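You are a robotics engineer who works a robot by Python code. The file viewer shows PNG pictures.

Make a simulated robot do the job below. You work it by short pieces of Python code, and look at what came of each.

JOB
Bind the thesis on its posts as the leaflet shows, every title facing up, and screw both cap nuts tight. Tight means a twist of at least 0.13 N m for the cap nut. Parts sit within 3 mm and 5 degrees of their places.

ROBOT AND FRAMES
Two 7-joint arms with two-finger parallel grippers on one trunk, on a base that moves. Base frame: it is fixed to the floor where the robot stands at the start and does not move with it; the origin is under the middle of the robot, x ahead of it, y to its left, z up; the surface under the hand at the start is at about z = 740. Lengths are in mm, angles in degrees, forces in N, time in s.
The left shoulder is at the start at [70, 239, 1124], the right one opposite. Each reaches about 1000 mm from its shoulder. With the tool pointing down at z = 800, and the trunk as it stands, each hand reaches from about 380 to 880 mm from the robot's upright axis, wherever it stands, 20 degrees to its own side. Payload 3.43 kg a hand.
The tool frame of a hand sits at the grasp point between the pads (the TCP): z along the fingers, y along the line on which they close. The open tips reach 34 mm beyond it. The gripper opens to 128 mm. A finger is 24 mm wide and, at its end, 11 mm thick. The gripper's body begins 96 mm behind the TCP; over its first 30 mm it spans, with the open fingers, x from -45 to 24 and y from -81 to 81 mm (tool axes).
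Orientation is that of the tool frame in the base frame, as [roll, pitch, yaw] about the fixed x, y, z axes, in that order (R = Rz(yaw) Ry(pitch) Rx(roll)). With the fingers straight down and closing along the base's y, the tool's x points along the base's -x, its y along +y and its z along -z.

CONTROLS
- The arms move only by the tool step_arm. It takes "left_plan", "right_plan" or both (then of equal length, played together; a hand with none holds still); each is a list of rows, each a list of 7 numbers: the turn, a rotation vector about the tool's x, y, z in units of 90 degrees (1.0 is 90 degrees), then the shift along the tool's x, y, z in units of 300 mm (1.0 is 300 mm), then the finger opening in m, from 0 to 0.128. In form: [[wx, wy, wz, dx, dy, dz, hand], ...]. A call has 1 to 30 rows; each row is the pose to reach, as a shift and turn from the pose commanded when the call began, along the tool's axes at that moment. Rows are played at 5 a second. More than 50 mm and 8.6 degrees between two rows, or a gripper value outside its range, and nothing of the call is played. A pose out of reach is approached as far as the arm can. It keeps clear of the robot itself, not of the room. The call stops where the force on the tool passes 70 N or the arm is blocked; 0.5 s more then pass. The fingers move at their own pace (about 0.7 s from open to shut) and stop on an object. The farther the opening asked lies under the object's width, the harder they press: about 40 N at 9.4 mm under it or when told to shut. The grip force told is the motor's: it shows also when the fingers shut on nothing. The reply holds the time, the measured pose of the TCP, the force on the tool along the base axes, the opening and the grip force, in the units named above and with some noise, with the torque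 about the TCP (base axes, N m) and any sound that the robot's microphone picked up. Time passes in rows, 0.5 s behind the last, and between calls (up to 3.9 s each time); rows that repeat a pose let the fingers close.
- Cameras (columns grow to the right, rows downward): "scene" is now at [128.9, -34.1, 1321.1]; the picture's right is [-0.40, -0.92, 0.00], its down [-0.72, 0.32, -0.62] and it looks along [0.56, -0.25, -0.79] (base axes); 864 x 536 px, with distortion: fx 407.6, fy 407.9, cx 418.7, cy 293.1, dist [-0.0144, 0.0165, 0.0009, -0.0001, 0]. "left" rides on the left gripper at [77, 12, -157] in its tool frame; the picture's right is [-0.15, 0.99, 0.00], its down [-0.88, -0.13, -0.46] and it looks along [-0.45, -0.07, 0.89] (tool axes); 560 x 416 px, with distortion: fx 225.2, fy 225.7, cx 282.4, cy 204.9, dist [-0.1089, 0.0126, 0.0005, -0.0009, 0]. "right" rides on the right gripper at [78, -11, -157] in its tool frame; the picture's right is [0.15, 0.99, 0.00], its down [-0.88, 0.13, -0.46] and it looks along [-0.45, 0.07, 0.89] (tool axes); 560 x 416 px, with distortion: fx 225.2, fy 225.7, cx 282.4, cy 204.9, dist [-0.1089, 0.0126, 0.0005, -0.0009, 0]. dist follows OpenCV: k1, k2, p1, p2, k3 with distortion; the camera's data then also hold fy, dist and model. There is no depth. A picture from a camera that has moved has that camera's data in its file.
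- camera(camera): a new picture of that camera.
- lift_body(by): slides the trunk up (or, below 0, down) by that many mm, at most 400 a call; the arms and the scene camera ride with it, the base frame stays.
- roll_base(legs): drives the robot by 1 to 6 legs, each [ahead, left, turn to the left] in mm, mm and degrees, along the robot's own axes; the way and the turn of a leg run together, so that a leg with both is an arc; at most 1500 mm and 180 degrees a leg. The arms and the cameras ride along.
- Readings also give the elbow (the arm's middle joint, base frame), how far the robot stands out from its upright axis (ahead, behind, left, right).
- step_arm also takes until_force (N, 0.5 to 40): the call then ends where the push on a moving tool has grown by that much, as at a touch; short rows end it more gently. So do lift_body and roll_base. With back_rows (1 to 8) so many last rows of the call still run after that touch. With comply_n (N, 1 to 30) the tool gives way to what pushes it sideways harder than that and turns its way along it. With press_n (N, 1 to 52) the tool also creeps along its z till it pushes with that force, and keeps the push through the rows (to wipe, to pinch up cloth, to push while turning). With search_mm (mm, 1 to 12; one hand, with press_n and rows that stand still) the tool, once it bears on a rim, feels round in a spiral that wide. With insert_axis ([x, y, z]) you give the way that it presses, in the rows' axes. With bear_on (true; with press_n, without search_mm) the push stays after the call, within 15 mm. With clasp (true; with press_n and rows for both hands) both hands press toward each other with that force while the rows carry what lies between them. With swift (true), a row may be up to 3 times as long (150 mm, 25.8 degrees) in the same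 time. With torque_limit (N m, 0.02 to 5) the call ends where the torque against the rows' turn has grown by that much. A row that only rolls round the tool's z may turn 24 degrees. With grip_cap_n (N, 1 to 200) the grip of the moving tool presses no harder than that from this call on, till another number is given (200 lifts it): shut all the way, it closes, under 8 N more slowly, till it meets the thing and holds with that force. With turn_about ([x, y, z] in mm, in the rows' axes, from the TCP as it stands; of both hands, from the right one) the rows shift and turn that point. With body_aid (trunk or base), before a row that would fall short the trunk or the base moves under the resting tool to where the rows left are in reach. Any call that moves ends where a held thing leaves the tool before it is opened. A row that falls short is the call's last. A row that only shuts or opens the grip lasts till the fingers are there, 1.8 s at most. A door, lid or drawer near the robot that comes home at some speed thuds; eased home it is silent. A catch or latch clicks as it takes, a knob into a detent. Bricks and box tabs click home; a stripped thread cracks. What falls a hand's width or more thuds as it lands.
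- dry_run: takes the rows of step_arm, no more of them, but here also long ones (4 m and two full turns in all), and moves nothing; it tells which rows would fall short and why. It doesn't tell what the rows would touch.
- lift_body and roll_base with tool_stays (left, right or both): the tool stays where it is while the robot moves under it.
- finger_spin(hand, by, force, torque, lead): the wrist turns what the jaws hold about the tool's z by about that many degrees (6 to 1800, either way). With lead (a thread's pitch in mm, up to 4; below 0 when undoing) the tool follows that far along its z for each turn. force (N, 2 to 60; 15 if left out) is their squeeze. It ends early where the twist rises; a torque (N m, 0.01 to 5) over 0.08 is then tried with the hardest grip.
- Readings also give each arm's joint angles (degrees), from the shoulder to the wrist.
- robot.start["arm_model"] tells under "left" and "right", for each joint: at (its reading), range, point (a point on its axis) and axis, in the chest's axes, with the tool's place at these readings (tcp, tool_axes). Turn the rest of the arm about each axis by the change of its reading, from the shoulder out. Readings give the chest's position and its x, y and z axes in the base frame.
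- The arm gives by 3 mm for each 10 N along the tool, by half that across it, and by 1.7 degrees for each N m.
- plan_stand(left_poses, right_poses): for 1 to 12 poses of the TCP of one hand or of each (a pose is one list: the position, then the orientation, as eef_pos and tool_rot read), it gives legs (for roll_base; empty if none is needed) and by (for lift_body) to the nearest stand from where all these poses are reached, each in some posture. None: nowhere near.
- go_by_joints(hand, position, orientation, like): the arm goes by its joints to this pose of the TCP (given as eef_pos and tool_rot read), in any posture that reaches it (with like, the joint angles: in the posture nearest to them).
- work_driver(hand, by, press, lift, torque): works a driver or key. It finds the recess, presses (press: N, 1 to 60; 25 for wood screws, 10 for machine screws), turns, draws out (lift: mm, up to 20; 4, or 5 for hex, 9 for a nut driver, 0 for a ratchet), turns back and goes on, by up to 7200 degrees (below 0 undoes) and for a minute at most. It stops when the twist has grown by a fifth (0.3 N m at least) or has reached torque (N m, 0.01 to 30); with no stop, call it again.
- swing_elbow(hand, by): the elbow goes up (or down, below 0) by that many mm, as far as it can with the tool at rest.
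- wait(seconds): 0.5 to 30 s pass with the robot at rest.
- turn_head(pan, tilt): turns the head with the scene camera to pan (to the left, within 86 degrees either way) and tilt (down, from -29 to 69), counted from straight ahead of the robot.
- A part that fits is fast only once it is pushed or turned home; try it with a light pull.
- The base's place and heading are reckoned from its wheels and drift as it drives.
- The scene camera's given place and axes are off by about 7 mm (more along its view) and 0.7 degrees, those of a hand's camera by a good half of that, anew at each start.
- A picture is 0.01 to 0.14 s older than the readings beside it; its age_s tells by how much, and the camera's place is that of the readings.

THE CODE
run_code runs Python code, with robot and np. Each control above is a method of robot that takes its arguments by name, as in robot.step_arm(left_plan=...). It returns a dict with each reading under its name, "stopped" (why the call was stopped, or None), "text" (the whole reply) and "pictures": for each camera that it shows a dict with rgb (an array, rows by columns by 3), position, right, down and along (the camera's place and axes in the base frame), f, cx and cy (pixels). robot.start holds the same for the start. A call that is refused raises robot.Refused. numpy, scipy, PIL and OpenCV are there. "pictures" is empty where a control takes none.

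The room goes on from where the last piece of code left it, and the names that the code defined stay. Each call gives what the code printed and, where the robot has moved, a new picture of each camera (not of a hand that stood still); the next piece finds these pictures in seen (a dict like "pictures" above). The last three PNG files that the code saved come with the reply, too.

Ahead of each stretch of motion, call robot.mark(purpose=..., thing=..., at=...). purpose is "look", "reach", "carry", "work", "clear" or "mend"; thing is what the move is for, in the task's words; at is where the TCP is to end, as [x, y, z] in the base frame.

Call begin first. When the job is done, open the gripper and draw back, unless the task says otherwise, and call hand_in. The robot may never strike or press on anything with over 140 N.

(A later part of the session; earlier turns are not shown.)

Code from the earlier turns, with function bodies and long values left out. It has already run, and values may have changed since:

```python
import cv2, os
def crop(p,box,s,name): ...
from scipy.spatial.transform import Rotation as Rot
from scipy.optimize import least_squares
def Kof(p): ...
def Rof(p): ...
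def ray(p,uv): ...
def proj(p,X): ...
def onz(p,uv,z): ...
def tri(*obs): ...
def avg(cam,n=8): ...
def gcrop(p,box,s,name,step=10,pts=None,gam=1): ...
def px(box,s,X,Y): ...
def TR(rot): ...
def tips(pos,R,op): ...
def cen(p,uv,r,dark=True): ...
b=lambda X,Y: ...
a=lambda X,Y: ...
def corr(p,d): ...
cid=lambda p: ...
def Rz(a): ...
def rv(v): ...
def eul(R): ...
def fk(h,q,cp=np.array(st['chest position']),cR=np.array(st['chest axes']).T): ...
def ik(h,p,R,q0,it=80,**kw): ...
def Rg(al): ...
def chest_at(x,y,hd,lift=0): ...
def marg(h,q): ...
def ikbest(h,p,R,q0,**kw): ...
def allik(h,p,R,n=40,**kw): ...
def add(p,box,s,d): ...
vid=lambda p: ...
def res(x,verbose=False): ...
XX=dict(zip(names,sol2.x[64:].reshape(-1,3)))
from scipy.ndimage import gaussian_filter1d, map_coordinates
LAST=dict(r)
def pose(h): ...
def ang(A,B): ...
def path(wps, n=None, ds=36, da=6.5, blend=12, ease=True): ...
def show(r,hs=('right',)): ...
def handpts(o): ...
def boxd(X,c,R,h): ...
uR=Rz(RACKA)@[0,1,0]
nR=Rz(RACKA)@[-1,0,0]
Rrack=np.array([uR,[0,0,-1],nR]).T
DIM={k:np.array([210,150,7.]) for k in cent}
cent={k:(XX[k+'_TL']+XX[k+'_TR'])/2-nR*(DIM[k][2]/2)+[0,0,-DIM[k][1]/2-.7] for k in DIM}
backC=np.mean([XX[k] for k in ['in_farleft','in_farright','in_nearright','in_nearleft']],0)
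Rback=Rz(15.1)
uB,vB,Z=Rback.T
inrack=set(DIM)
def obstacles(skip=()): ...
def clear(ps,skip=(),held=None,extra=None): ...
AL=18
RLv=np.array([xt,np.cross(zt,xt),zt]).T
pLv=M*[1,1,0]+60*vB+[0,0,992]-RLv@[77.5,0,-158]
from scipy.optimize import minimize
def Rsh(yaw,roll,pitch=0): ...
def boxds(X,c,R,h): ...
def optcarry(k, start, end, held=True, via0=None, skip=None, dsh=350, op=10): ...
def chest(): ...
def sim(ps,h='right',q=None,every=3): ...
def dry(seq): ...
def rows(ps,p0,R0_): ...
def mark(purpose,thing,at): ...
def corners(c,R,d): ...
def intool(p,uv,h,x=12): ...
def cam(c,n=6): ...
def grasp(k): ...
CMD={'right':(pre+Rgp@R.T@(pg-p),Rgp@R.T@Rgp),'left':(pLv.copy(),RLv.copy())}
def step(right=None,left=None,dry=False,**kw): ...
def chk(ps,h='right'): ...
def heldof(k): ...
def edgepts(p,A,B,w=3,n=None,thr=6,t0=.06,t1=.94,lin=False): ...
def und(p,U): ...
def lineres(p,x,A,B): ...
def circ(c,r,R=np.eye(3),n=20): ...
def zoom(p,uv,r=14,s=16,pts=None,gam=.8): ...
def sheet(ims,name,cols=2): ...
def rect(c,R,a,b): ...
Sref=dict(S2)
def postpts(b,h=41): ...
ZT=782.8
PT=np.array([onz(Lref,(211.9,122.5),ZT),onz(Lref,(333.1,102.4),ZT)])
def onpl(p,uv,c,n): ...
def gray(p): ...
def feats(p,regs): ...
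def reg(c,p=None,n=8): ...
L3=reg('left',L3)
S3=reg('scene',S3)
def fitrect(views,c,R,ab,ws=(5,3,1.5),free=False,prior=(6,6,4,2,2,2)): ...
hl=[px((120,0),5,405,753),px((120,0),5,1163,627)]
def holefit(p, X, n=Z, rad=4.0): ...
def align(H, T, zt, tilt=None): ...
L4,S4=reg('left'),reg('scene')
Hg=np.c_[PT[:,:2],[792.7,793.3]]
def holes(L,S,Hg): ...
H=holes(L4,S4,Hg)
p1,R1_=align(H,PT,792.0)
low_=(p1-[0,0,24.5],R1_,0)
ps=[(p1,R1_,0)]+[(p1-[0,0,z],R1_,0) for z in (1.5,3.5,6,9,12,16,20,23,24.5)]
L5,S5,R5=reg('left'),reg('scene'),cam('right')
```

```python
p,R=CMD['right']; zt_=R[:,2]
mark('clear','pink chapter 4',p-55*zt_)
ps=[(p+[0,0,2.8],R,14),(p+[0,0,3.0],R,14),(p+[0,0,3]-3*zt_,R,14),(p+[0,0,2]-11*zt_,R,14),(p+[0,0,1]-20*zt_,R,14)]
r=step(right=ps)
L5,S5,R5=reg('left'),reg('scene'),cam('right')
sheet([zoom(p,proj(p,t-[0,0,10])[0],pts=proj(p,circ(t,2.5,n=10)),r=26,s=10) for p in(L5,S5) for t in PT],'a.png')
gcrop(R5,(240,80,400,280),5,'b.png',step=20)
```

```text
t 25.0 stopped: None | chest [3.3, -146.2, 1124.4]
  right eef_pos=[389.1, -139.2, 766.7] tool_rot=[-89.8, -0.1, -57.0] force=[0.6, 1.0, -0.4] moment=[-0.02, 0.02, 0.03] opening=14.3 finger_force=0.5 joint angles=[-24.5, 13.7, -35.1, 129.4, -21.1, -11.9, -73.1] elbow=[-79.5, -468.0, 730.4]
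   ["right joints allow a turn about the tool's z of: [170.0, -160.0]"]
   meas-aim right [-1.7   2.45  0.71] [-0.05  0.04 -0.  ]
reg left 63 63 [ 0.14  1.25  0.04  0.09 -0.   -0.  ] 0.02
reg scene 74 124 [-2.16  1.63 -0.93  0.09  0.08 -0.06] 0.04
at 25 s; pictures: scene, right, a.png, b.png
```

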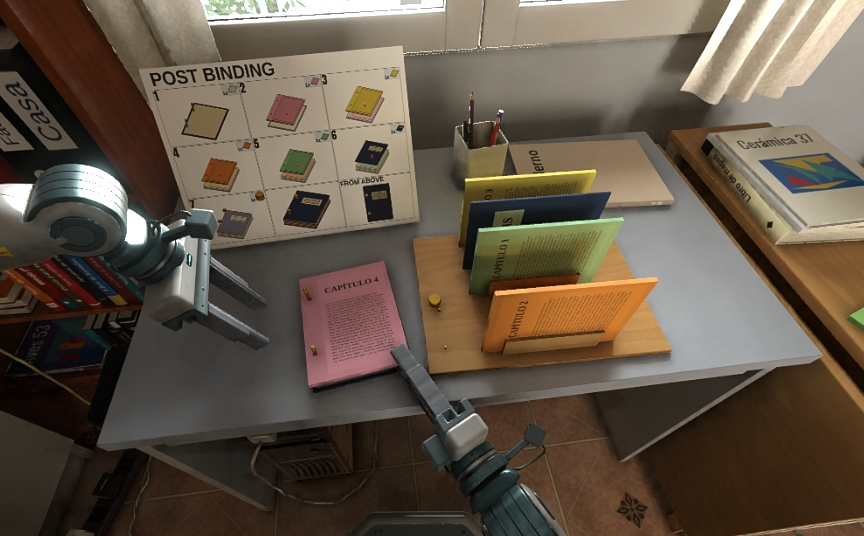

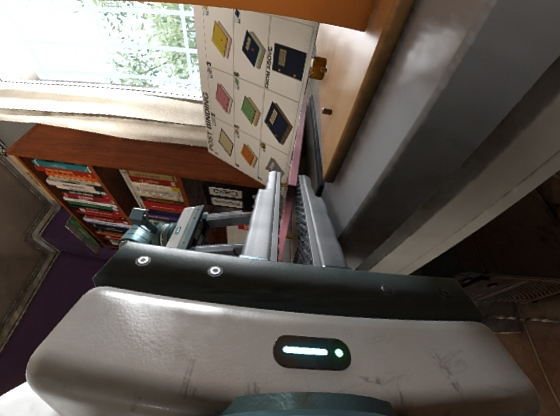

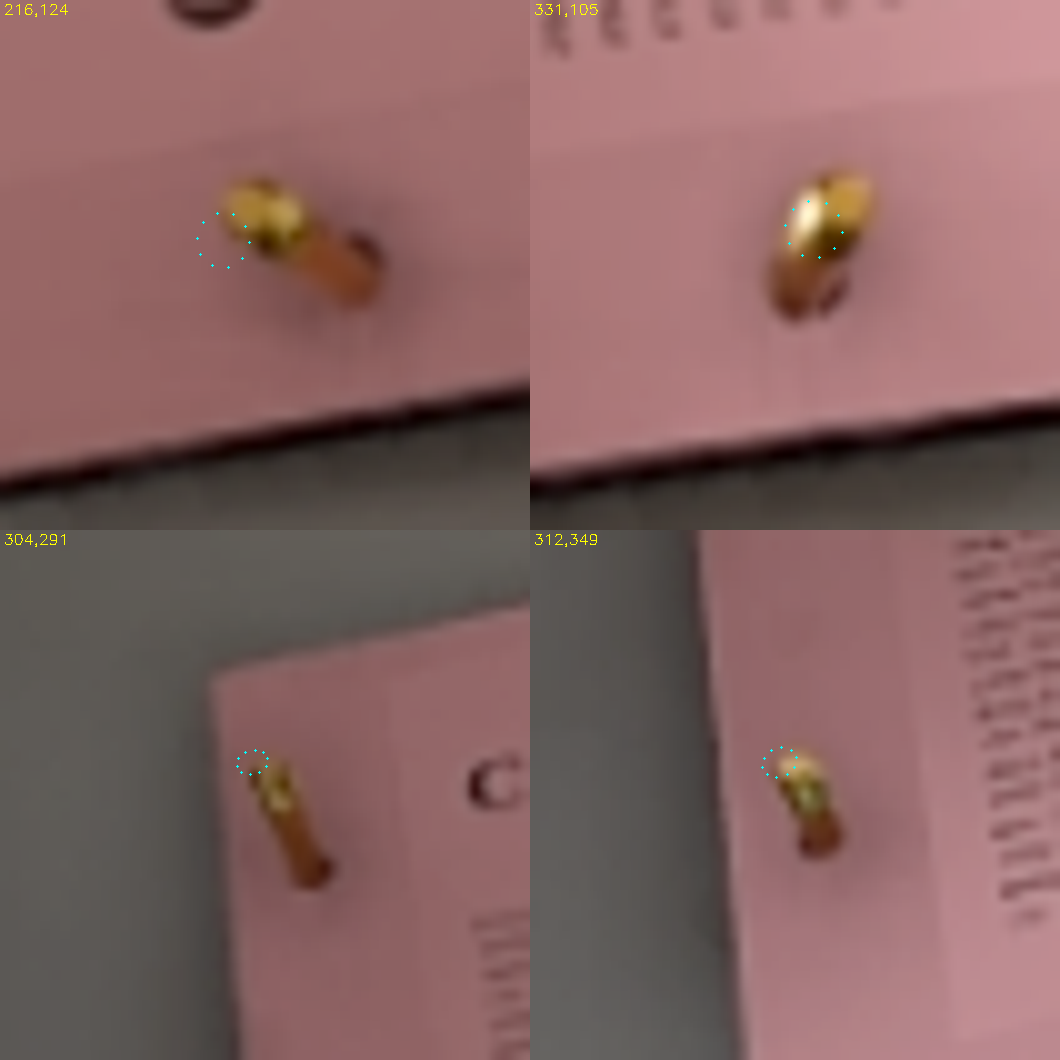

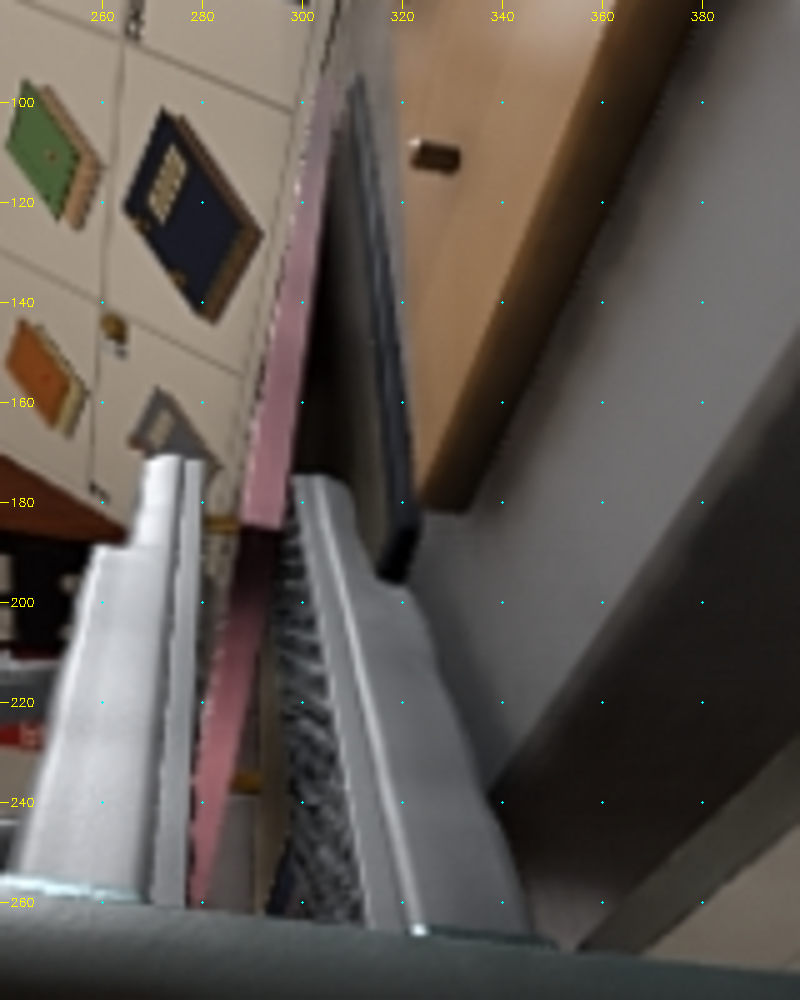

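```python
def fit2d(A,B):
    a=A[:,:2]-A[:,:2].mean(0); b=B[:,:2]-B[:,:2].mean(0)
    th=np.degrees(np.arctan2((a[:,0]*b[:,1]-a[:,1]*b[:,0]).sum(),(a*b).sum())); t=(B.mean(0)-Rz(th)@A.mean(0))*[1,1,0]
    return th,t,(A@Rz(th).T+t-B)[:,:2]
ks=['or_TL','or_TR','gr_TL','gr_TR','bl_TL','bl_TR','ye_TL','ye_TR','board_nr','board_nl','or_BL']
A=np.array([XX[k] for k in ks]); U=proj(Sref,A).astype(np.float32)
V,s_,e=cv2.calcOpticalFlowPyrLK(gray(Sref),gray(S5),U[:,None],None,winSize=(11,11),maxLevel=2); print(e.ravel())
B=np.array([onz(S5,v,a[2]) for v,a in zip(V[:,0],A)]); print(fit2d(A,B))
Vm=[(888,523),(1470,472),(824,294),(1347,253),(795,188),(1301,153),(777,113),(1249,81),(1518,719)]
B=np.array([onz(S3,px((250,150),3.6,*v),a[2]) for v,a in zip(Vm,A)]); th,t,e=fit2d(A[:9],B); print(th,t,e)
cent0=dict(cent); XX0=dict(XX)
def setrack(th,t):
    global Rrack,cent
    Rrack=Rz(th)@np.array([uR,[0,0,-1],nR]).T; cent={k:Rz(th)@v+t for k,v in cent0.items()}
Rtab=Rrack.copy()
def obstacles(skip=()):
    o={k:(cent[k],Rrack,DIM[k]/2) for k in inrack if k not in skip}
    o['table']=(XX['tcorner']*[1,1,0]+uR*560-nR*301+[0,0,728],Rtab,np.array([560,12,300]))
    o['rack']=(cent['gr']*[1,1,0]+[0,0,760],Rrack,np.array([80,20,122]))
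    o['leaflet']=(np.array([745,66,890]),Rz(10.5)@rv([0,-58,0]),np.array([180,210,3]))
    o['cup']=(np.array([800,-290,830]),np.eye(3),np.array([50,50,90]))
    return o
setrack(th,t); RY=96.93+th; print({k:cent[k]-cent0[k] for k in cent})
pg,Rgp=grasp('ye'); pre=pg-52*Rgp[:,2]; print(pg,pre)
```

```text
[15.33 15.3   8.04 11.18  7.36  2.48  7.42  3.27  2.08 26.5   7.69]
(np.float64(-0.2855575887508151), array([-4.58,  0.96,  0.  ]), array([[  0.7 ,  -3.65],
       [-10.74,  39.69],
       [ -0.25,  -0.55],
       [  4.13, -28.18],
       [ -1.11,   0.96],
       [  3.45,   0.62],
       [ -0.26,   0.69],
       [  3.69,   0.72],
       [  5.99,  -3.13],
       [ -5.04,  -4.96],
       [ -0.56,  -2.18]]))
-1.2305953630522597 [2.04 9.34 0.  ] [[-0.04  0.08]
 [ 0.12  0.49]
 [-0.36 -1.14]
 [-0.42  0.37]
 [-1.22 -0.82]
 [-0.82  0.22]
 [ 0.52 -0.64]
 [ 1.21 -0.09]
 [ 1.    1.54]]
{'or': array([-5.73, -0.19,  0.  ]), 'pk': array([-5.61, -1.37,  0.  ]), 'gr': array([-5.47, -2.55,  0.  ]), 'bl': array([-5.35, -3.73,  0.  ]), 'ye': array([-5.21, -4.9 ,  0.  ])}
[ 671.98 -441.63  857.56] [ 676.89 -490.84  873.62]
at 25 s; pictures: none, as the robot has not moved
```

```python
def handpts(o):
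    pts=[[x,s*(o/2+(11 if z>-5 else 17)),z] for s in(-1,1) for x in(-12,12) for z in (-96,-66,-36,-6,14,34)]
    pts+=[[x,s*o/2,z] for s in(-1,1) for x in(-12,12) for z in (0,34)]
    pts+=[[x,y,z] for x in(-45,24) for y in np.linspace(-81,81,7) for z in(-96,-126,-165)]
    pts+=[[78+x,-12+y,-160+z] for x in(-24,0,24) for y in(-26,0,26) for z in(-50,-15,20)]
    pts+=[[55*np.cos(a),55*np.sin(a),z] for a in np.arange(8)*np.pi/4 for z in(-190,-236,-290)]
    return np.array(pts)
def optcarry(k,start,end,held=True,via0=None,dsh=355,op=0,cl=36,s0=140,s1=70):
    sh=np.array(LAST['chest position'])+[65.5,-238,0]
    ob=obstacles((k,) if held else ())
    ob['posts']=(PT.mean(0)*[1,1,0]+[0,0,762],Rback,np.array([60,5,22]))
    ob['lf']=(pLv+RLv@[0,0,-31],RLv,np.array([12,50,65])); ob['lb']=(pLv+RLv@[-8,0,-135],RLv,np.array([42,81,40])); ob['lc']=(pLv+RLv@[40,0,-210],RLv,np.array([65,50,75]))
    H=handpts(max(op,6))
    if held:
        G=np.array([[a,b,0] for a in np.linspace(0,1,11) for b in np.linspace(-.5,.5,8)])*DIM[k]+[2,34,0]
        H=np.vstack([H,G@Rg(AL)])
    tt=np.linspace(0,1,28)[:,None]
    def curve(x):
        a,b,c=x.reshape(3,5); return (1-tt)**4*start+4*tt*(1-tt)**3*a+6*tt**2*(1-tt)**2*b+4*tt**3*(1-tt)*c+tt**4*end
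    def ev(x):
        C=curve(x); R=Rot.from_euler('xz',C[:,[4,3]],degrees=True).as_matrix()@Rg(AL)
        X=C[:,None,:3]+H@R.transpose(0,2,1)
        D=np.array([boxds(X,*b).min(1) for b in ob.values()])
        return C,R,D,np.linalg.norm(C[:,:3]-236*R[:,:,2]-sh,axis=1)
    x0=np.array(via0 if via0 is not None else [[400,-420,start[2],95,-70],[330,-300,900,80,-20],[370,-200,830,30,-3]],float).ravel()
    D0=ev(x0)[2]; need=np.minimum(cl,np.minimum(D0[:,:1]+s0*tt.T,D0[:,-1:]+s1*(1-tt.T)))
    def cost(x):
        C,R,D,w=ev(x); d=np.diff(C*[1,1,1,3,3],axis=0)
        return (d**2).sum()/100+(np.diff(d,axis=0)**2).sum()/10+(np.maximum(need-D,0)**2).sum()/4+(np.maximum(dsh-w,0)**2).sum()/10+(np.maximum(C[:,4]-max(end[4],0),0)**2).sum()/3
    s=minimize(cost,x0,method='L-BFGS-B',options=dict(maxiter=150,eps=.02)); C,R,D,w=ev(s.x)
    print('len',np.linalg.norm(np.diff(C[:,:3],axis=0),axis=1).sum().round(),dict(zip(ob,D.min(1).round().tolist())),w.min().round())
    return [(c[:3],r_,op) for c,r_ in zip(C,R)],C
p,R=CMD['right']; out=p-40*R[:,2]+[0,0,-1]
Wr,Cr=optcarry('ye',np.r_[pre,RY,-90],np.r_[out,15,0],held=False,op=32,via0=[[620,-600,900,RY,-90],[330,-500,950,80,-30],[300,-250,820,35,0]],dsh=350)
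print(Cr[::3])
ps=path([(p,R,14),(out,R,14)]+[(a,b,14 if i<5 else 32) for i,(a,b,_) in enumerate(Wr[-2::-1])],n=30,blend=6)
print(chk(ps),clear(ps),clear(ps[5:-2])); print(np.array([x[0] for x in ps[:6]])); step(right=ps,dry=True); q=sim(ps)
```

```text
len 685.0 {'bl': 30.0, 'ye': 20.0, 'gr': 58.0, 'or': 35.0, 'table': -8.0, 'rack': 39.0, 'leaflet': 289.0, 'cup': 123.0, 'posts': 139.0, 'lf': 198.0, 'lb': 245.0, 'lc': 254.0} 350.0
[[ 676.89 -490.84  873.62   95.7   -90.  ]
 [ 614.59 -540.33  863.91   86.24  -79.66]
 [ 539.79 -559.93  853.88   75.96  -69.32]
 [ 467.48 -552.99  843.     65.62  -59.03]
 [ 408.16 -523.04  830.98   55.73  -48.8 ]
 [ 367.8  -473.79  817.87   46.58  -38.68]
 [ 347.84 -409.08  803.96   38.23  -28.7 ]
 [ 345.24 -332.96  789.84   30.5   -18.89]
 [ 352.4  -249.62  776.4    22.97   -9.31]
 [ 357.25 -163.43  764.81   15.      0.  ]]
(30, np.float64(27.0), np.float64(4.9)) {'bl': 28, 'ye': 20, 'gr': 58, 'or': 34, 'table': 1, 'rack': 39, 'leaflet': 261, 'cup': 123} {'bl': 30, 'ye': 34, 'gr': 58, 'or': 34, 'table': 16, 'rack': 39, 'leaflet': 315, 'cup': 149}
[[ 383.25 -146.55  765.72]
 [ 366.34 -157.62  765.14]
 [ 357.02 -179.56  766.81]
 [ 355.93 -206.31  770.29]
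 [ 353.91 -232.99  774.  ]
 [ 351.41 -259.59  777.93]]
dry: every row is in reach
0 [ 383. -147.  766.] [-25.  15. -34. 129. -21. -11. -73.] 0.0 [ -85. -476.  735.]
3 [ 356. -206.  770.] [-29.  27. -31. 135. -18.  -9. -71.] 0.0 [ -92. -565.  771.]
6 [ 349. -286.  782.] [-31.  45. -23. 137. -14.  -2. -68.] 0.0 [ -66. -678.  843.]
9 [ 345. -366.  796.] [-41.  59.  -8. 135. -13.  11. -66.] 0.0 [ -53. -748.  933.]
12 [ 356. -444.  811.] [-52.  68.  10. 127. -12.  27. -68.] 0.0 [ -31. -785. 1008.]
15 [ 390. -506.  826.] [-53.  75.  18. 116. -14.  42. -70.] 0.0 [  11. -802. 1042.]
18 [ 445. -545.  839.] [-18.  82. -11. 102. -14.  55. -76.] 0.1 [  80. -808. 1055.]
21 [ 514. -560.  850.] [ 14.  68. -22.  86. -35.  74. -68.] 0.0 [ 141. -778.  971.]
24 [ 590. -550.  861.] [ 36.  56. -28.  69. -47.  91. -74.] 0.0 [ 244. -729.  938.]
27 [ 659. -510.  870.] [ 52.  43. -33.  50. -56. 102. -88.] 0.0 [ 343. -664.  949.]
29 [ 677. -491.  874.] [ 56.  39. -35.  45. -58. 104. -93.] 0.0 [ 369. -641.  957.]
at 25 s; pictures: scene
```

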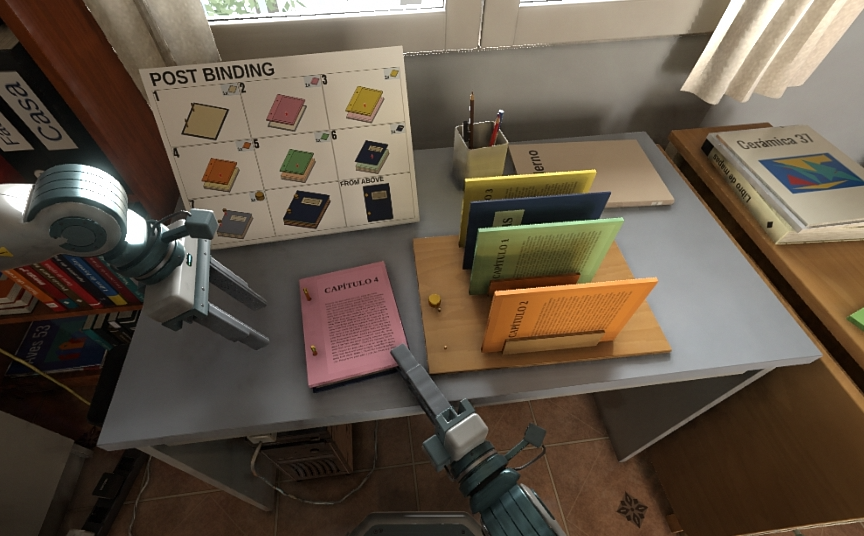

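```python
_ob=obstacles
def obstacles(skip=()):
    o=_ob(skip)
    o['board']=(cent['gr']*[1,1,0]+[0,0,745]+Rrack[:,2]*5,Rrack,np.array([190,5,150]))
    o['side']=(XX['tcorner']*[1,1,0]-uR*170+[0,0,700],Rtab,np.array([160,100,500]))
    return o
out1=p-32*R[:,2]+[0,0,-.5]; out=p-46*R[:,2]+[0,-14,24]
Wr,Cr=optcarry('ye',np.r_[pre,RY,-90],np.r_[out,17,0],held=False,op=32,via0=[[620,-600,900,RY,-90],[330,-500,950,80,-30],[320,-250,860,35,0]],dsh=345,cl=42)
print(Cr[::3])
ps=path([(p,R,14),(out1,R,14)]+[(a,b,14 if i<2 else 32) for i,(a,b,_) in enumerate(Wr[::-1])],n=28,blend=6)
print(chk(ps),clear(ps),clear(ps[4:-2])); print(np.array([x[0] for x in ps[:6]])); step(right=ps,dry=True); q=sim(ps)
```

```text
len 659.0 {'bl': 30.0, 'ye': 20.0, 'gr': 47.0, 'or': 41.0, 'table': 17.0, 'rack': 55.0, 'leaflet': 298.0, 'cup': 123.0, 'board': 13.0, 'side': 98.0, 'posts': 156.0, 'lf': 216.0, 'lb': 248.0, 'lc': 249.0} 343.0
[[ 676.89 -490.84  873.62   95.7   -90.  ]
 [ 627.69 -527.35  910.89   92.84  -77.02]
 [ 559.7  -524.12  947.4    88.58  -64.09]
 [ 489.93 -495.87  970.75   83.35  -51.36]
 [ 430.33 -453.77  973.7    77.29  -39.08]
 [ 387.86 -405.49  954.15   70.2   -27.58]
 [ 364.42 -355.17  915.18   61.59  -17.31]
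 [ 356.93 -303.45  865.01   50.65   -8.84]
 [ 357.24 -247.43  817.03   36.26   -2.82]
 [ 352.22 -180.7   789.78   17.      0.  ]]
(28, np.float64(30.4), np.float64(5.5)) {'bl': 28, 'ye': 20, 'gr': 47, 'or': 41, 'table': 2, 'rack': 55, 'leaflet': 262, 'cup': 123, 'board': 10, 'side': 98} {'bl': 32, 'ye': 34, 'gr': 47, 'or': 41, 'table': 32, 'rack': 55, 'leaflet': 303, 'cup': 149, 'board': 27, 'side': 107}
[[ 382.29 -147.17  765.79]
 [ 364.6  -159.84  767.44]
 [ 353.79 -178.66  786.85]
 [ 354.5  -197.32  793.55]
 [ 356.25 -216.05  800.02]
 [ 357.07 -234.96  809.51]]
dry: every row is in reach
0 [ 382. -147.  766.] [-26.  15. -34. 130. -21. -11. -73.] 0.0 [ -86. -476.  736.]
3 [ 354. -197.  794.] [-26.  29. -33. 137. -15. -10. -68.] 0.0 [ -73. -579.  770.]
6 [ 357. -254.  822.] [-15.  54. -35. 138.  -3.  -0. -61.] 0.0 [  25. -720.  861.]
9 [ 358. -314.  875.] [ -3.  75. -39. 137.  -0.  17. -54.] 0.0 [  89. -793.  996.]
12 [ 372. -375.  933.] [  8.  87. -38. 131.  -6.  38. -45.] 0.0 [ 101. -811. 1087.]
15 [ 413. -436.  969.] [ 17.  85. -32. 117. -16.  58. -40.] 0.0 [ 112. -809. 1082.]
18 [ 479. -489.  972.] [ 30.  73. -30.  99. -29.  78. -41.] 0.0 [ 166. -788. 1016.]
21 [ 559. -524.  947.] [ 43.  59. -31.  77. -41.  95. -55.] 0.0 [ 250. -743.  973.]
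24 [ 638. -524.  904.] [ 53.  46. -34.  54. -53. 105. -78.] 0.0 [ 334. -681.  962.]
27 [ 677. -491.  874.] [ 56.  39. -35.  45. -58. 104. -93.] 0.1 [ 369. -642.  957.]
at 25 s; pictures: scene
```

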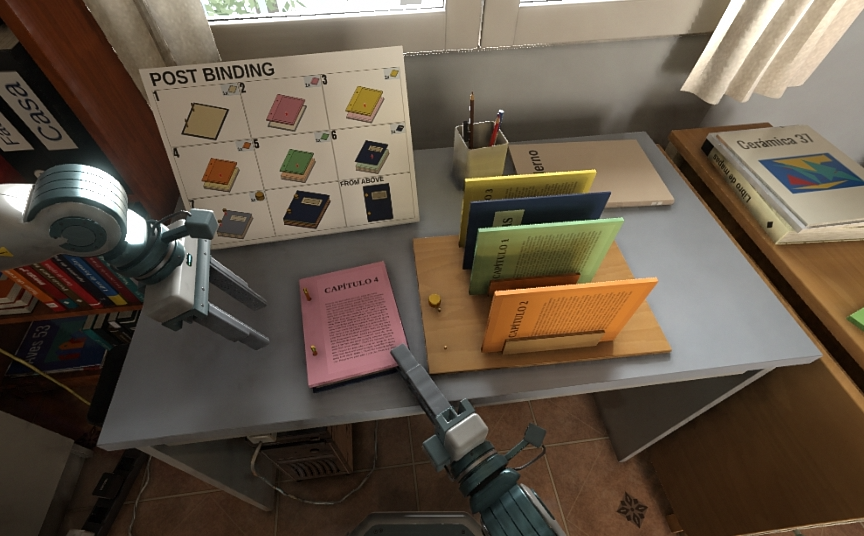

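```python
w3=[(p-d*R[:,2]+[0,0,-.7],R,14) for d in (9,23,37)]
ps=w3+path([w3[-1]]+[(a,b,14 if i<2 else 32) for i,(a,b,_) in enumerate(Wr[::-1])],n=25,blend=10)
print(chk(ps),clear(ps))
if step(right=ps,dry=True):
    mark('reach','yellow chapter 3',pg); r=step(right=ps)
    L5,S5,R5=reg('left'),reg('scene'),cam('right')
    sheet([zoom(p,proj(p,t-[0,0,10])[0],pts=proj(p,circ(t,2.5,n=10)),r=20,s=13) for p in(L5,S5) for t in PT],'a.png')
    gcrop(R5,(130,50,380,265),5,'b.png',pts=proj(R5,np.vstack([corners(cent[k],Rrack,DIM[k]) for k in inrack])))
```

```text
(28, np.float64(32.8), np.float64(5.9)) {'bl': 28, 'ye': 20, 'gr': 47, 'or': 41, 'table': 1, 'rack': 55, 'leaflet': 261, 'cup': 123, 'board': 7, 'side': 98}
dry: every row is in reach
t 31.2 stopped: None | chest [4.3, -149.0, 1124.1]
  right eef_pos=[674.1, -490.1, 874.8] tool_rot=[179.6, -72.1, 96.1] force=[0.2, 0.0, 0.6] moment=[0.01, 0.03, -0.02] opening=31.9 finger_force=0.0 joint angles=[54.4, 40.6, -33.9, 49.0, -57.4, 102.2, -90.7] elbow=[359.3, -653.0, 946.2]
   ["right joints allow a turn about the tool's z of: [280.0, -80.0]"]
   meas-aim right [-2.79  0.74  1.18] [ 0.11 -0.11  0.02]
reg left 63 63 [ 0.15  0.33 -0.32  0.02 -0.01  0.01] 0.02
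reg scene 73 124 [-0.46 -0.22  0.89 -0.03  0.02 -0.02] 0.04
at 31 s; pictures: scene, right, a.png, b.png
```

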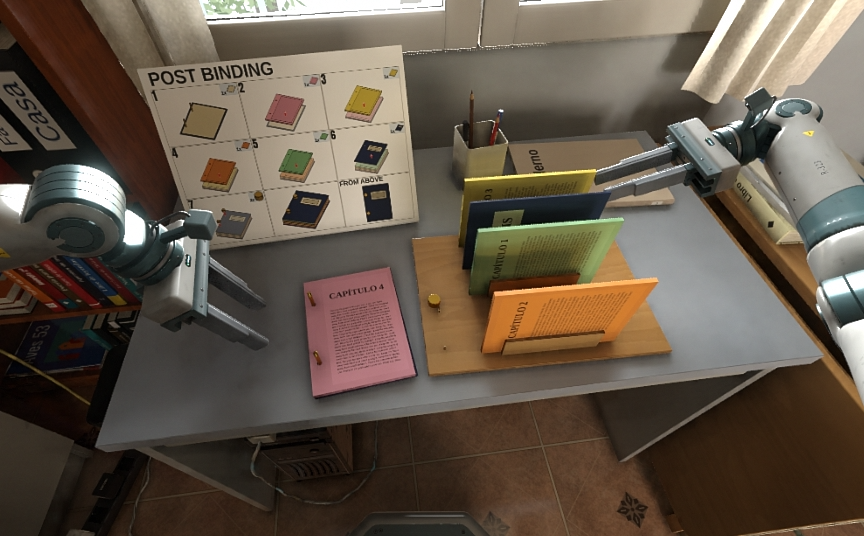

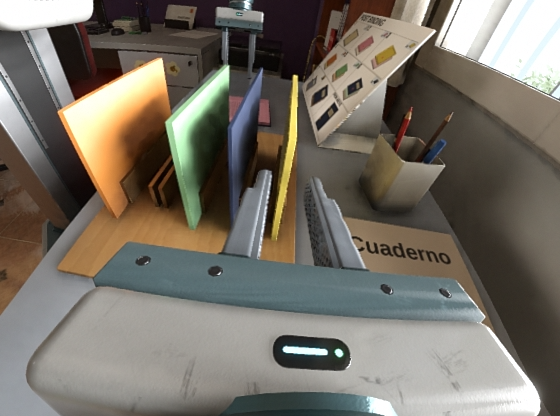

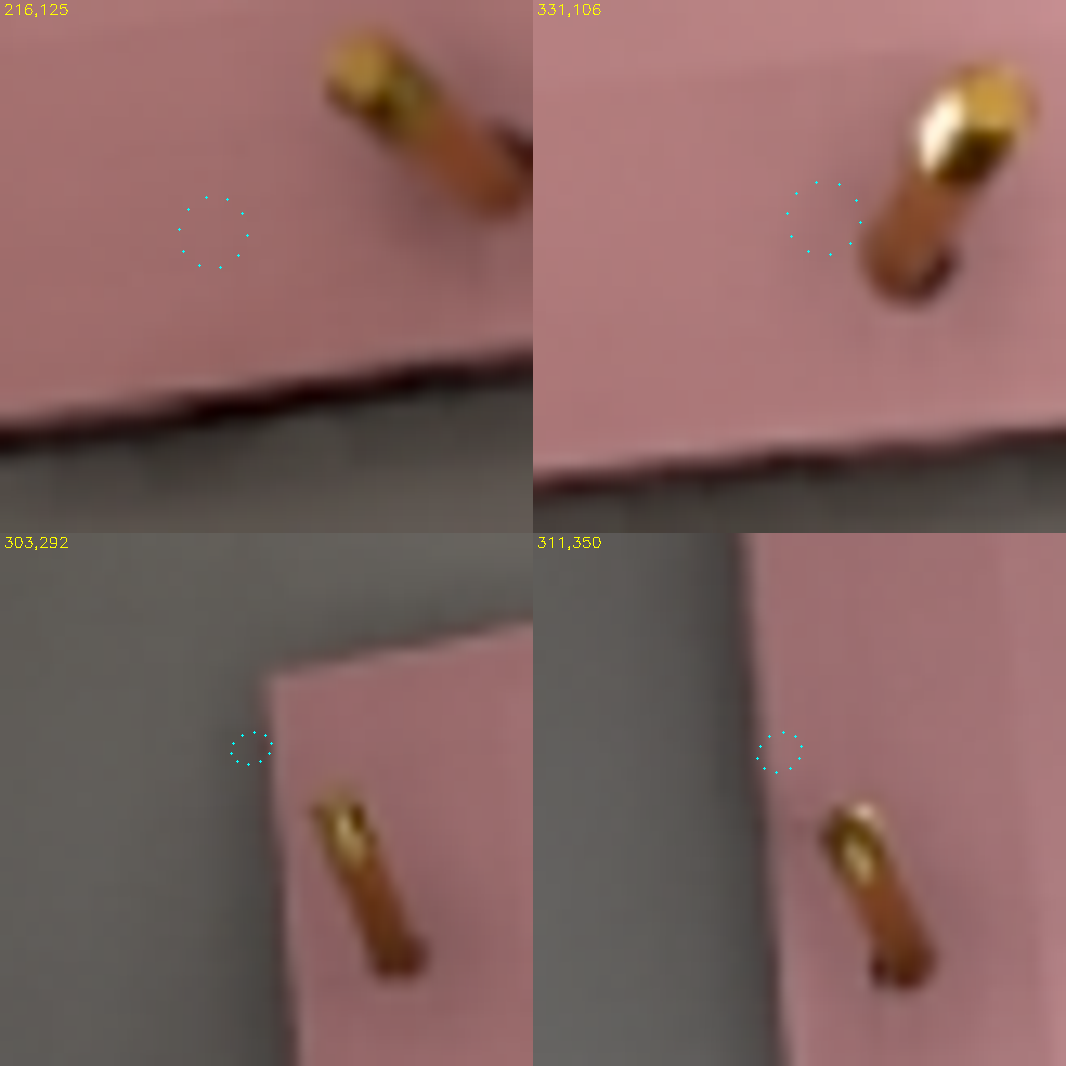

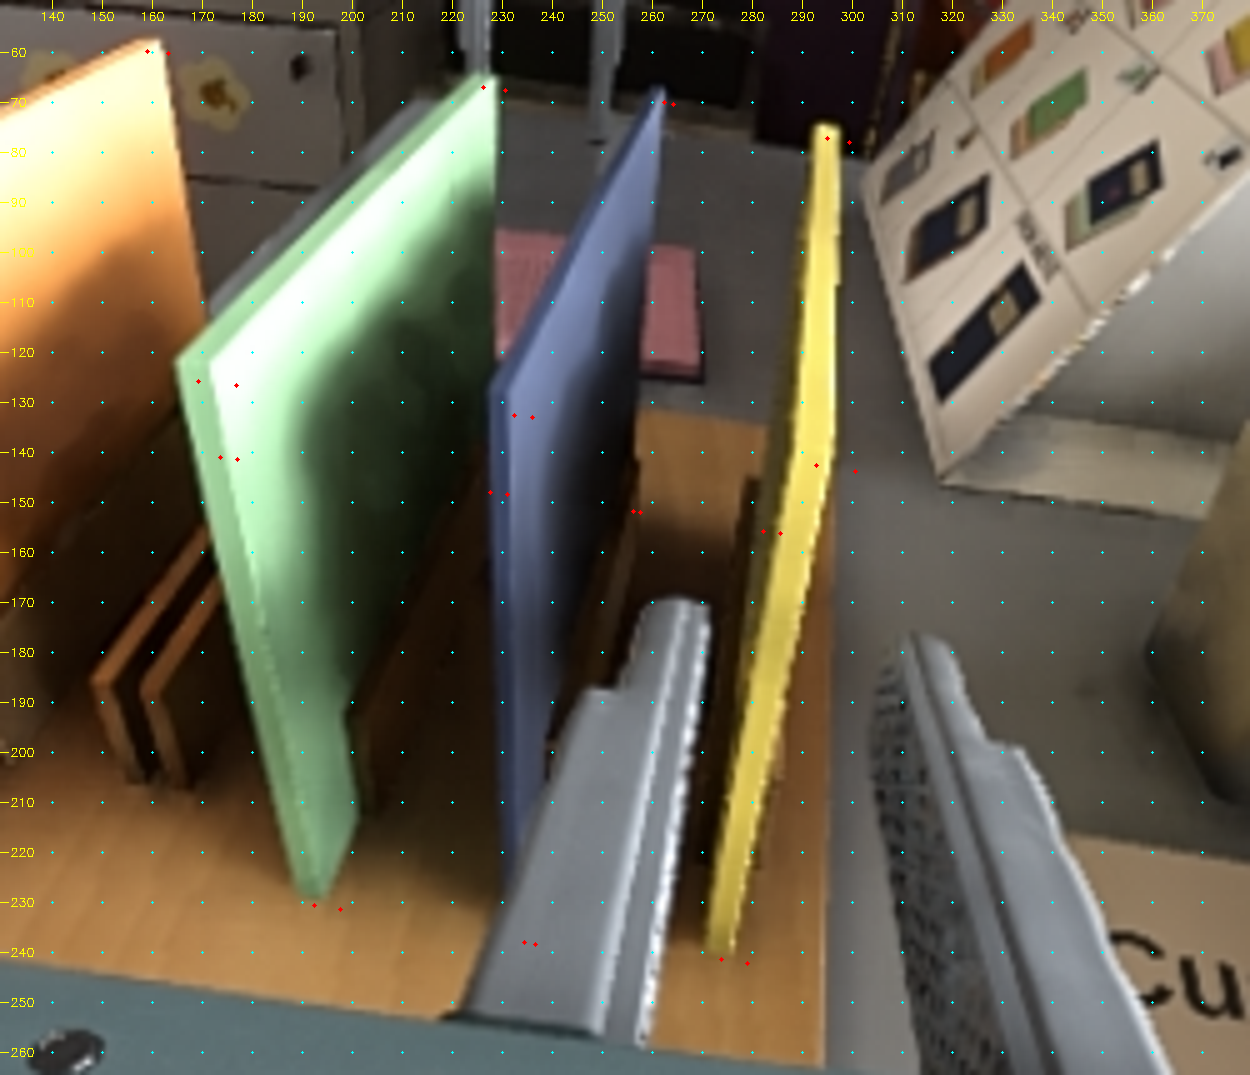

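```python
Lp,Sp=L5,S5
p,R=CMD['right']; pg2=pg-1.0*Rgp[:,1]+[0,0,1]
ps=path([(p,R,32),(pg2,Rgp,22)],n=4)+[(pg2,Rgp,0)]
r=step(right=ps); Ra=cam('right',4)
mark('carry','yellow chapter 3',[385,-112,770])
r=step(right=[(pg2+[0,0,z],Rgp,0) for z in (3,10,22,36,46)]); Rb=cam('right',4)
sheet([zoom(Ra,(285,150),r=90,s=4),zoom(Rb,(285,150),r=90,s=4)],'a.png')
```

```text
t 33.4 stopped: None | chest [4.1, -149.0, 1124.1]
  right eef_pos=[669.2, -440.9, 860.7] tool_rot=[-179.6, -72.0, 95.4] force=[-0.7, -1.4, -0.1] moment=[0.04, 0.13, -0.03] opening=6.3 finger_force=40.4 joint angles=[50.3, 39.6, -33.8, 57.7, -57.4, 95.8, -86.8] elbow=[350.2, -647.3, 924.2]
   ["right joints allow a turn about the tool's z of: [280.0, -90.0]"]
   meas-aim right [-1.78  0.83  2.14] [-0.01  0.12  0.08]
t 35.0 stopped: None | chest [4.5, -149.0, 1124.0]
  right eef_pos=[670.0, -440.9, 903.7] tool_rot=[179.9, -71.6, 95.9] force=[0.5, -0.1, -1.5] moment=[-0.17, 0.0, 0.03] opening=6.3 finger_force=40.2 joint angles=[52.5, 41.2, -33.2, 61.9, -56.2, 95.7, -81.5] elbow=[352.4, -655.8, 940.3]
   ["right joints allow a turn about the tool's z of: [270.0, -90.0]"]
   meas-aim right [-0.98  0.83 -0.86] [-0.39 -0.07  0.11]
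at 35 s; pictures: scene, right, a.png
```

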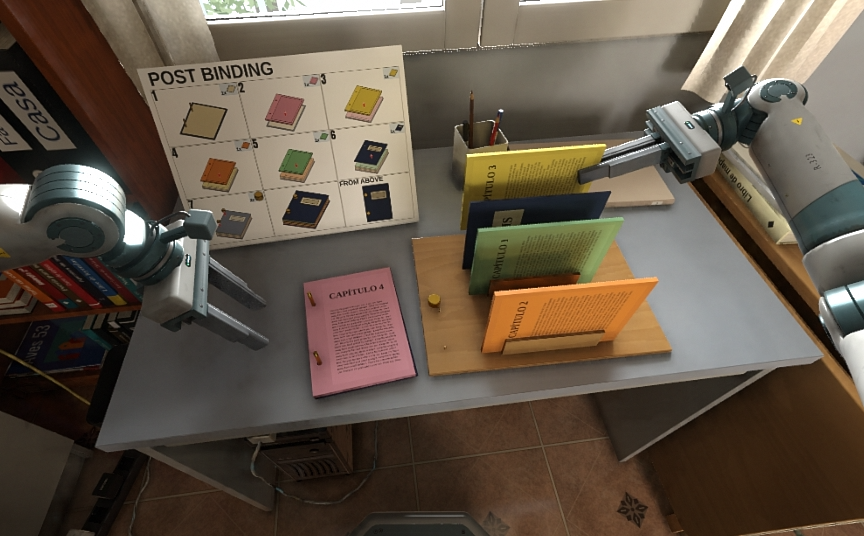

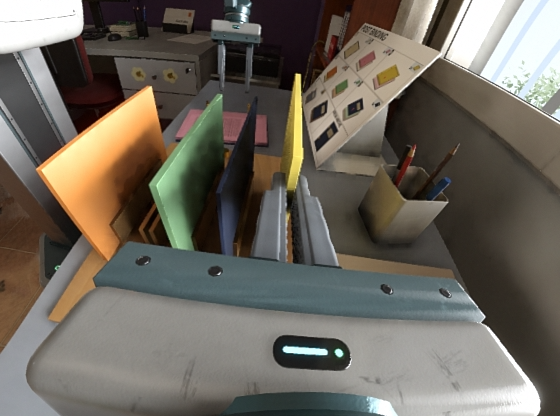

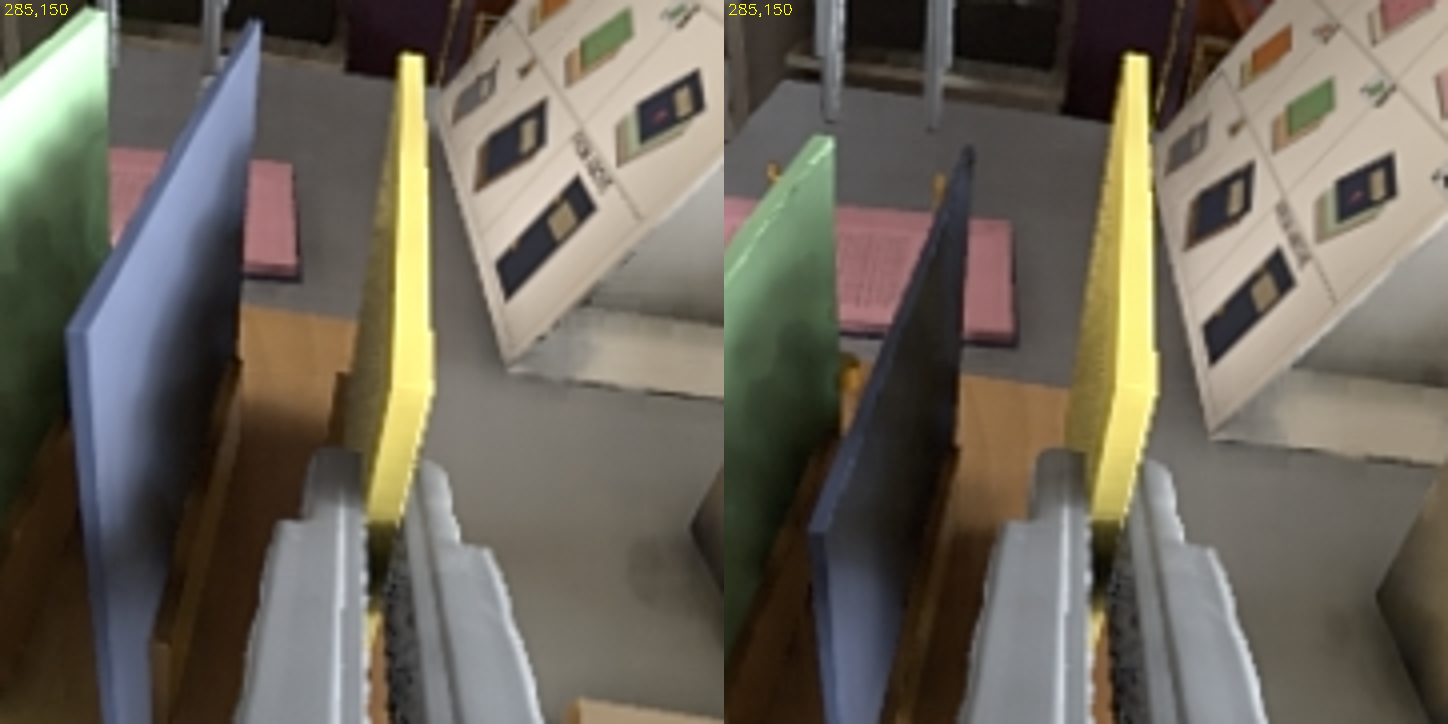

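```python
def setposts(L,S,uvs,name='a.png'):
    global PT,Rback,uB,vB,backC,BY
    PT=np.array([onz(L,u,ZT) for u in uvs]); d=PT[0]-PT[1]; BY=np.degrees(np.arctan2(d[1],d[0])); Rback=Rz(BY); uB,vB,_=Rback.T
    backC=PT.mean(0)-63.6*vB+.4*uB; backC[2]=743.8; print('posts',PT,np.linalg.norm(d),BY,backC)
    sheet([zoom(p,proj(p,t)[0],pts=proj(p,circ(t,2.6,n=12)),r=10,s=24) for p in(L,S) for t in PT],name)
setposts(Lp,Sp,[(223.4,109.8),(346.1,93.5)])
def hover(k,z): 
    h=backC+Rback@[-DIM[k][0]/2-3,-35,0]; h[2]=z; return h
hv=hover('ye',800)+[1,-2,0]
Wc,Cc=optcarry('ye',np.r_[pg2+[0,0,190],RY,-90],np.r_[hv,BY,0],cl=48,dsh=345,s0=200,s1=90,via0=[[480,-420,1080,95,-70],[300,-330,950,80,-20],[350,-200,840,30,-3]]); print(Cc[::3])
ps=path([(*CMD['right'],0)]+Wc,n=30,blend=12)
print(chk(ps),clear(ps,('ye',),heldof('ye'))); step(right=ps,dry=True); q=sim(ps)
```

```text
posts [[516.76  21.45 782.8 ]
 [409.14  -4.17 782.8 ]] 110.62945652073068 13.39232023144865 [478.07 -53.14 743.8 ]
len 686.0 {'bl': 49.0, 'gr': 56.0, 'or': 47.0, 'table': 37.0, 'rack': 71.0, 'leaflet': 98.0, 'cup': 91.0, 'board': 41.0, 'side': 202.0, 'posts': 16.0, 'lf': 46.0, 'lb': 108.0, 'lc': 144.0} 341.0
[[ 670.98 -441.73 1048.56   95.7   -90.  ]
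 [ 582.24 -422.22 1060.79   87.38  -75.97]
 [ 494.3  -404.95 1046.76   81.52  -62.02]
 [ 417.56 -387.   1015.55   77.65  -48.13]
 [ 359.31 -365.53  974.84   74.85  -34.55]
 [ 323.72 -337.84  930.92   71.77  -21.84]
 [ 311.83 -301.3   888.68   66.58  -10.8 ]
 [ 321.58 -253.43  851.62   57.01   -2.52]
 [ 347.78 -191.83  821.82   40.34    1.62]
 [ 382.11 -114.2   800.     13.39    0.  ]]
(30, np.float64(33.7), np.float64(6.1)) {'bl': 37, 'gr': 90, 'or': 46, 'table': 37, 'rack': 72, 'leaflet': 261, 'cup': 97, 'board': 43, 'side': 155, 's_bl': 46, 's_gr': 53, 's_or': 43, 's_table': 57, 's_rack': 23, 's_leaflet': 95, 's_cup': 85, 's_board': 49, 's_side': 315, 's_left': 46}
dry: every row is in reach
0 [ 671. -442.  916.] [ 54.  41. -33.  60. -56.  96. -81.] 0.0 [ 358. -653.  948.]
3 [ 671. -442. 1008.] [ 60.  42. -32.  64. -54.  97. -71.] 0.0 [ 369. -663.  986.]
6 [ 613. -429. 1060.] [ 56.  51. -30.  84. -49.  87. -50.] 0.0 [ 323. -707.  989.]
9 [ 515. -409. 1052.] [ 42.  64. -27. 107. -42.  71. -32.] 0.0 [ 229. -764.  995.]
12 [ 422. -388. 1018.] [ 23.  77. -23. 124. -32.  55. -29.] 0.0 [ 141. -802. 1037.]
15 [ 349. -359.  964.] [  3.  85. -24. 135. -19.  41. -37.] 0.0 [ 103. -813. 1079.]
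18 [ 314. -313.  901.] [ -2.  77. -34. 138. -22.  31. -32.] 0.0 [  93. -801. 1013.]
21 [ 324. -247.  848.] [ -2.  63. -45. 139. -29.  12. -26.] 0.0 [  85. -758.  909.]
24 [ 352. -183.  819.] [ -5.  46. -51. 139. -36. -11. -31.] 0.0 [  64. -679.  809.]
27 [ 375. -130.  804.] [-11.  27. -53. 135. -47. -28. -39.] 0.1 [  16. -556.  734.]
29 [ 382. -114.  800.] [-13.  20. -53. 133. -53. -31. -41.] 0.0 [  -6. -507.  719.]
at 35 s; pictures: scene, a.png
```

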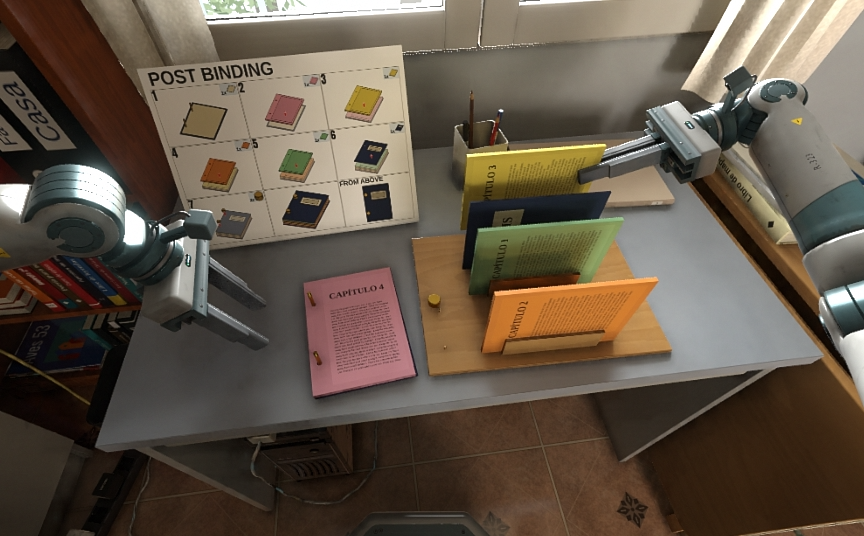

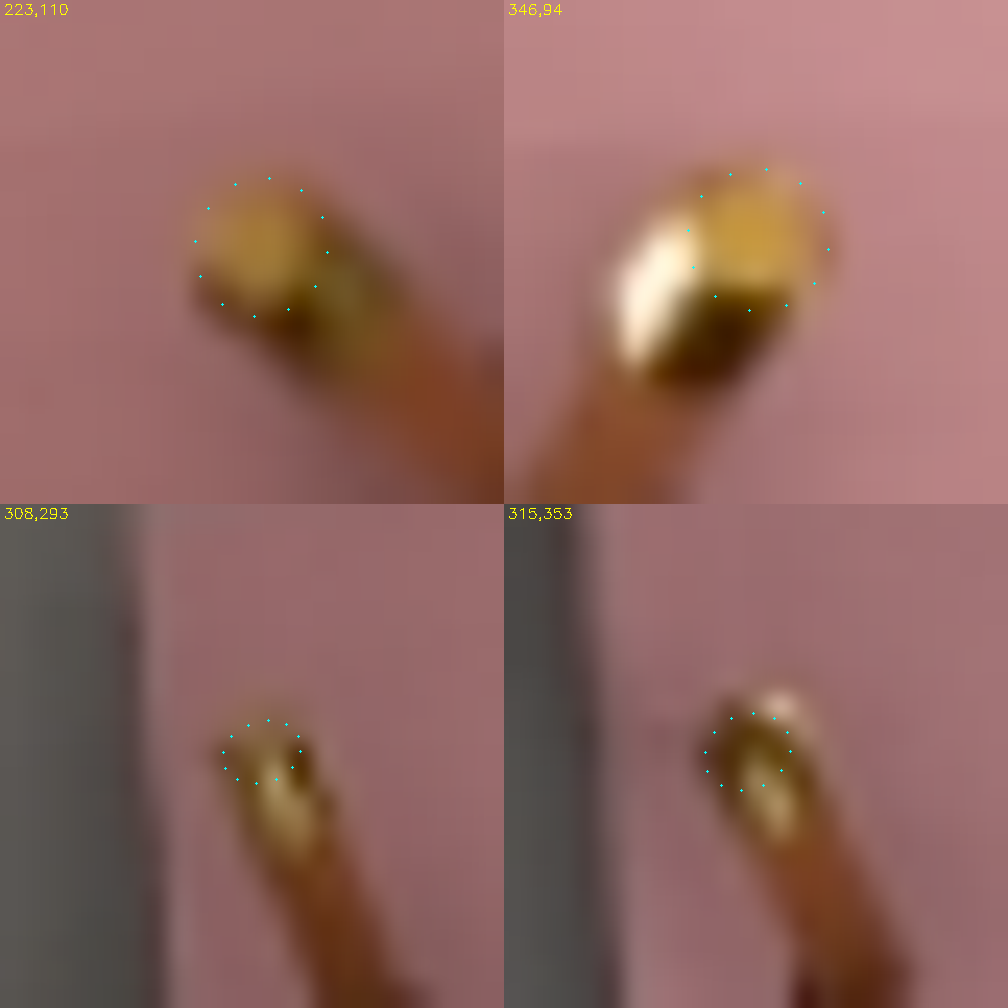

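```python
r=step(right=ps); inrack.discard('ye')
def findholes(k):
    L,S=reg('left'),reg('scene'); p,R=pose('right'); Rs=R@Rg(AL).T
    Hg=np.array([p+Rs@[DIM[k][0]/2+3+s*55,35+63,DIM[k][2]/2-1] for s in(1,-1)])
    g=cv2.cvtColor(L['rgb'],cv2.COLOR_RGB2GRAY).astype(np.float32); g=np.log(g+10); b=cv2.GaussianBlur(g,(0,0),2.5)-cv2.GaussianBlur(g,(0,0),5)
    for i in range(2):
        u,v=proj(L,Hg[i])[0].round().astype(int); w=b[v-7:v+8,u-7:u+8]; j=np.unravel_index(w.argmin(),w.shape)
        Hg[i]=onz(L,(u-7+j[1],v-7+j[0]),Hg[i][2])
    H=holes(L,S,Hg); print('hole-post (u,v,z)',(H-PT)@Rback,'in hand',(H-p)@Rs)
    sheet([zoom(q,proj(q,h)[0],pts=proj(q,circ(h,3.9)),r=10,s=20) for q in(L,S) for h in H],'a.png')
    return H
H=findholes('ye')
```

```text
t 41.7 stopped: None | chest [3.3, -148.1, 1124.7]
  right eef_pos=[380.0, -111.9, 799.6] tool_rot=[-89.9, 0.3, -58.4] force=[0.4, -0.3, -1.2] moment=[-0.08, 0.14, 0.03] opening=6.3 finger_force=40.1 joint angles=[-17.4, 16.9, -48.6, 133.2, -47.7, -26.2, -47.5] elbow=[-32.4, -486.8, 720.3]
   ["right joints allow a turn about the tool's z of: [170.0, -180.0]"]
   meas-aim right [-2.11  2.3  -0.4 ] [0.31 0.07 0.21]
reg left 63 63 [ 0.04  1.38  0.01  0.08  0.02 -0.01] 0.03
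reg scene 64 124 [-2.17  1.47 -0.3   0.06  0.08 -0.06] 0.04
hole [514.6   21.15 802.18] [0.7, 0.7]
hole [407.83  -4.71 802.77] [0.5, 0.5]
hole-post (u,v,z) [[-2.17  0.2  19.38]
 [-1.4  -0.22 19.97]] in hand [[162.11  97.68   2.04]
 [ 52.25  97.65   2.63]]
at 42 s; pictures: scene, right, a.png
```

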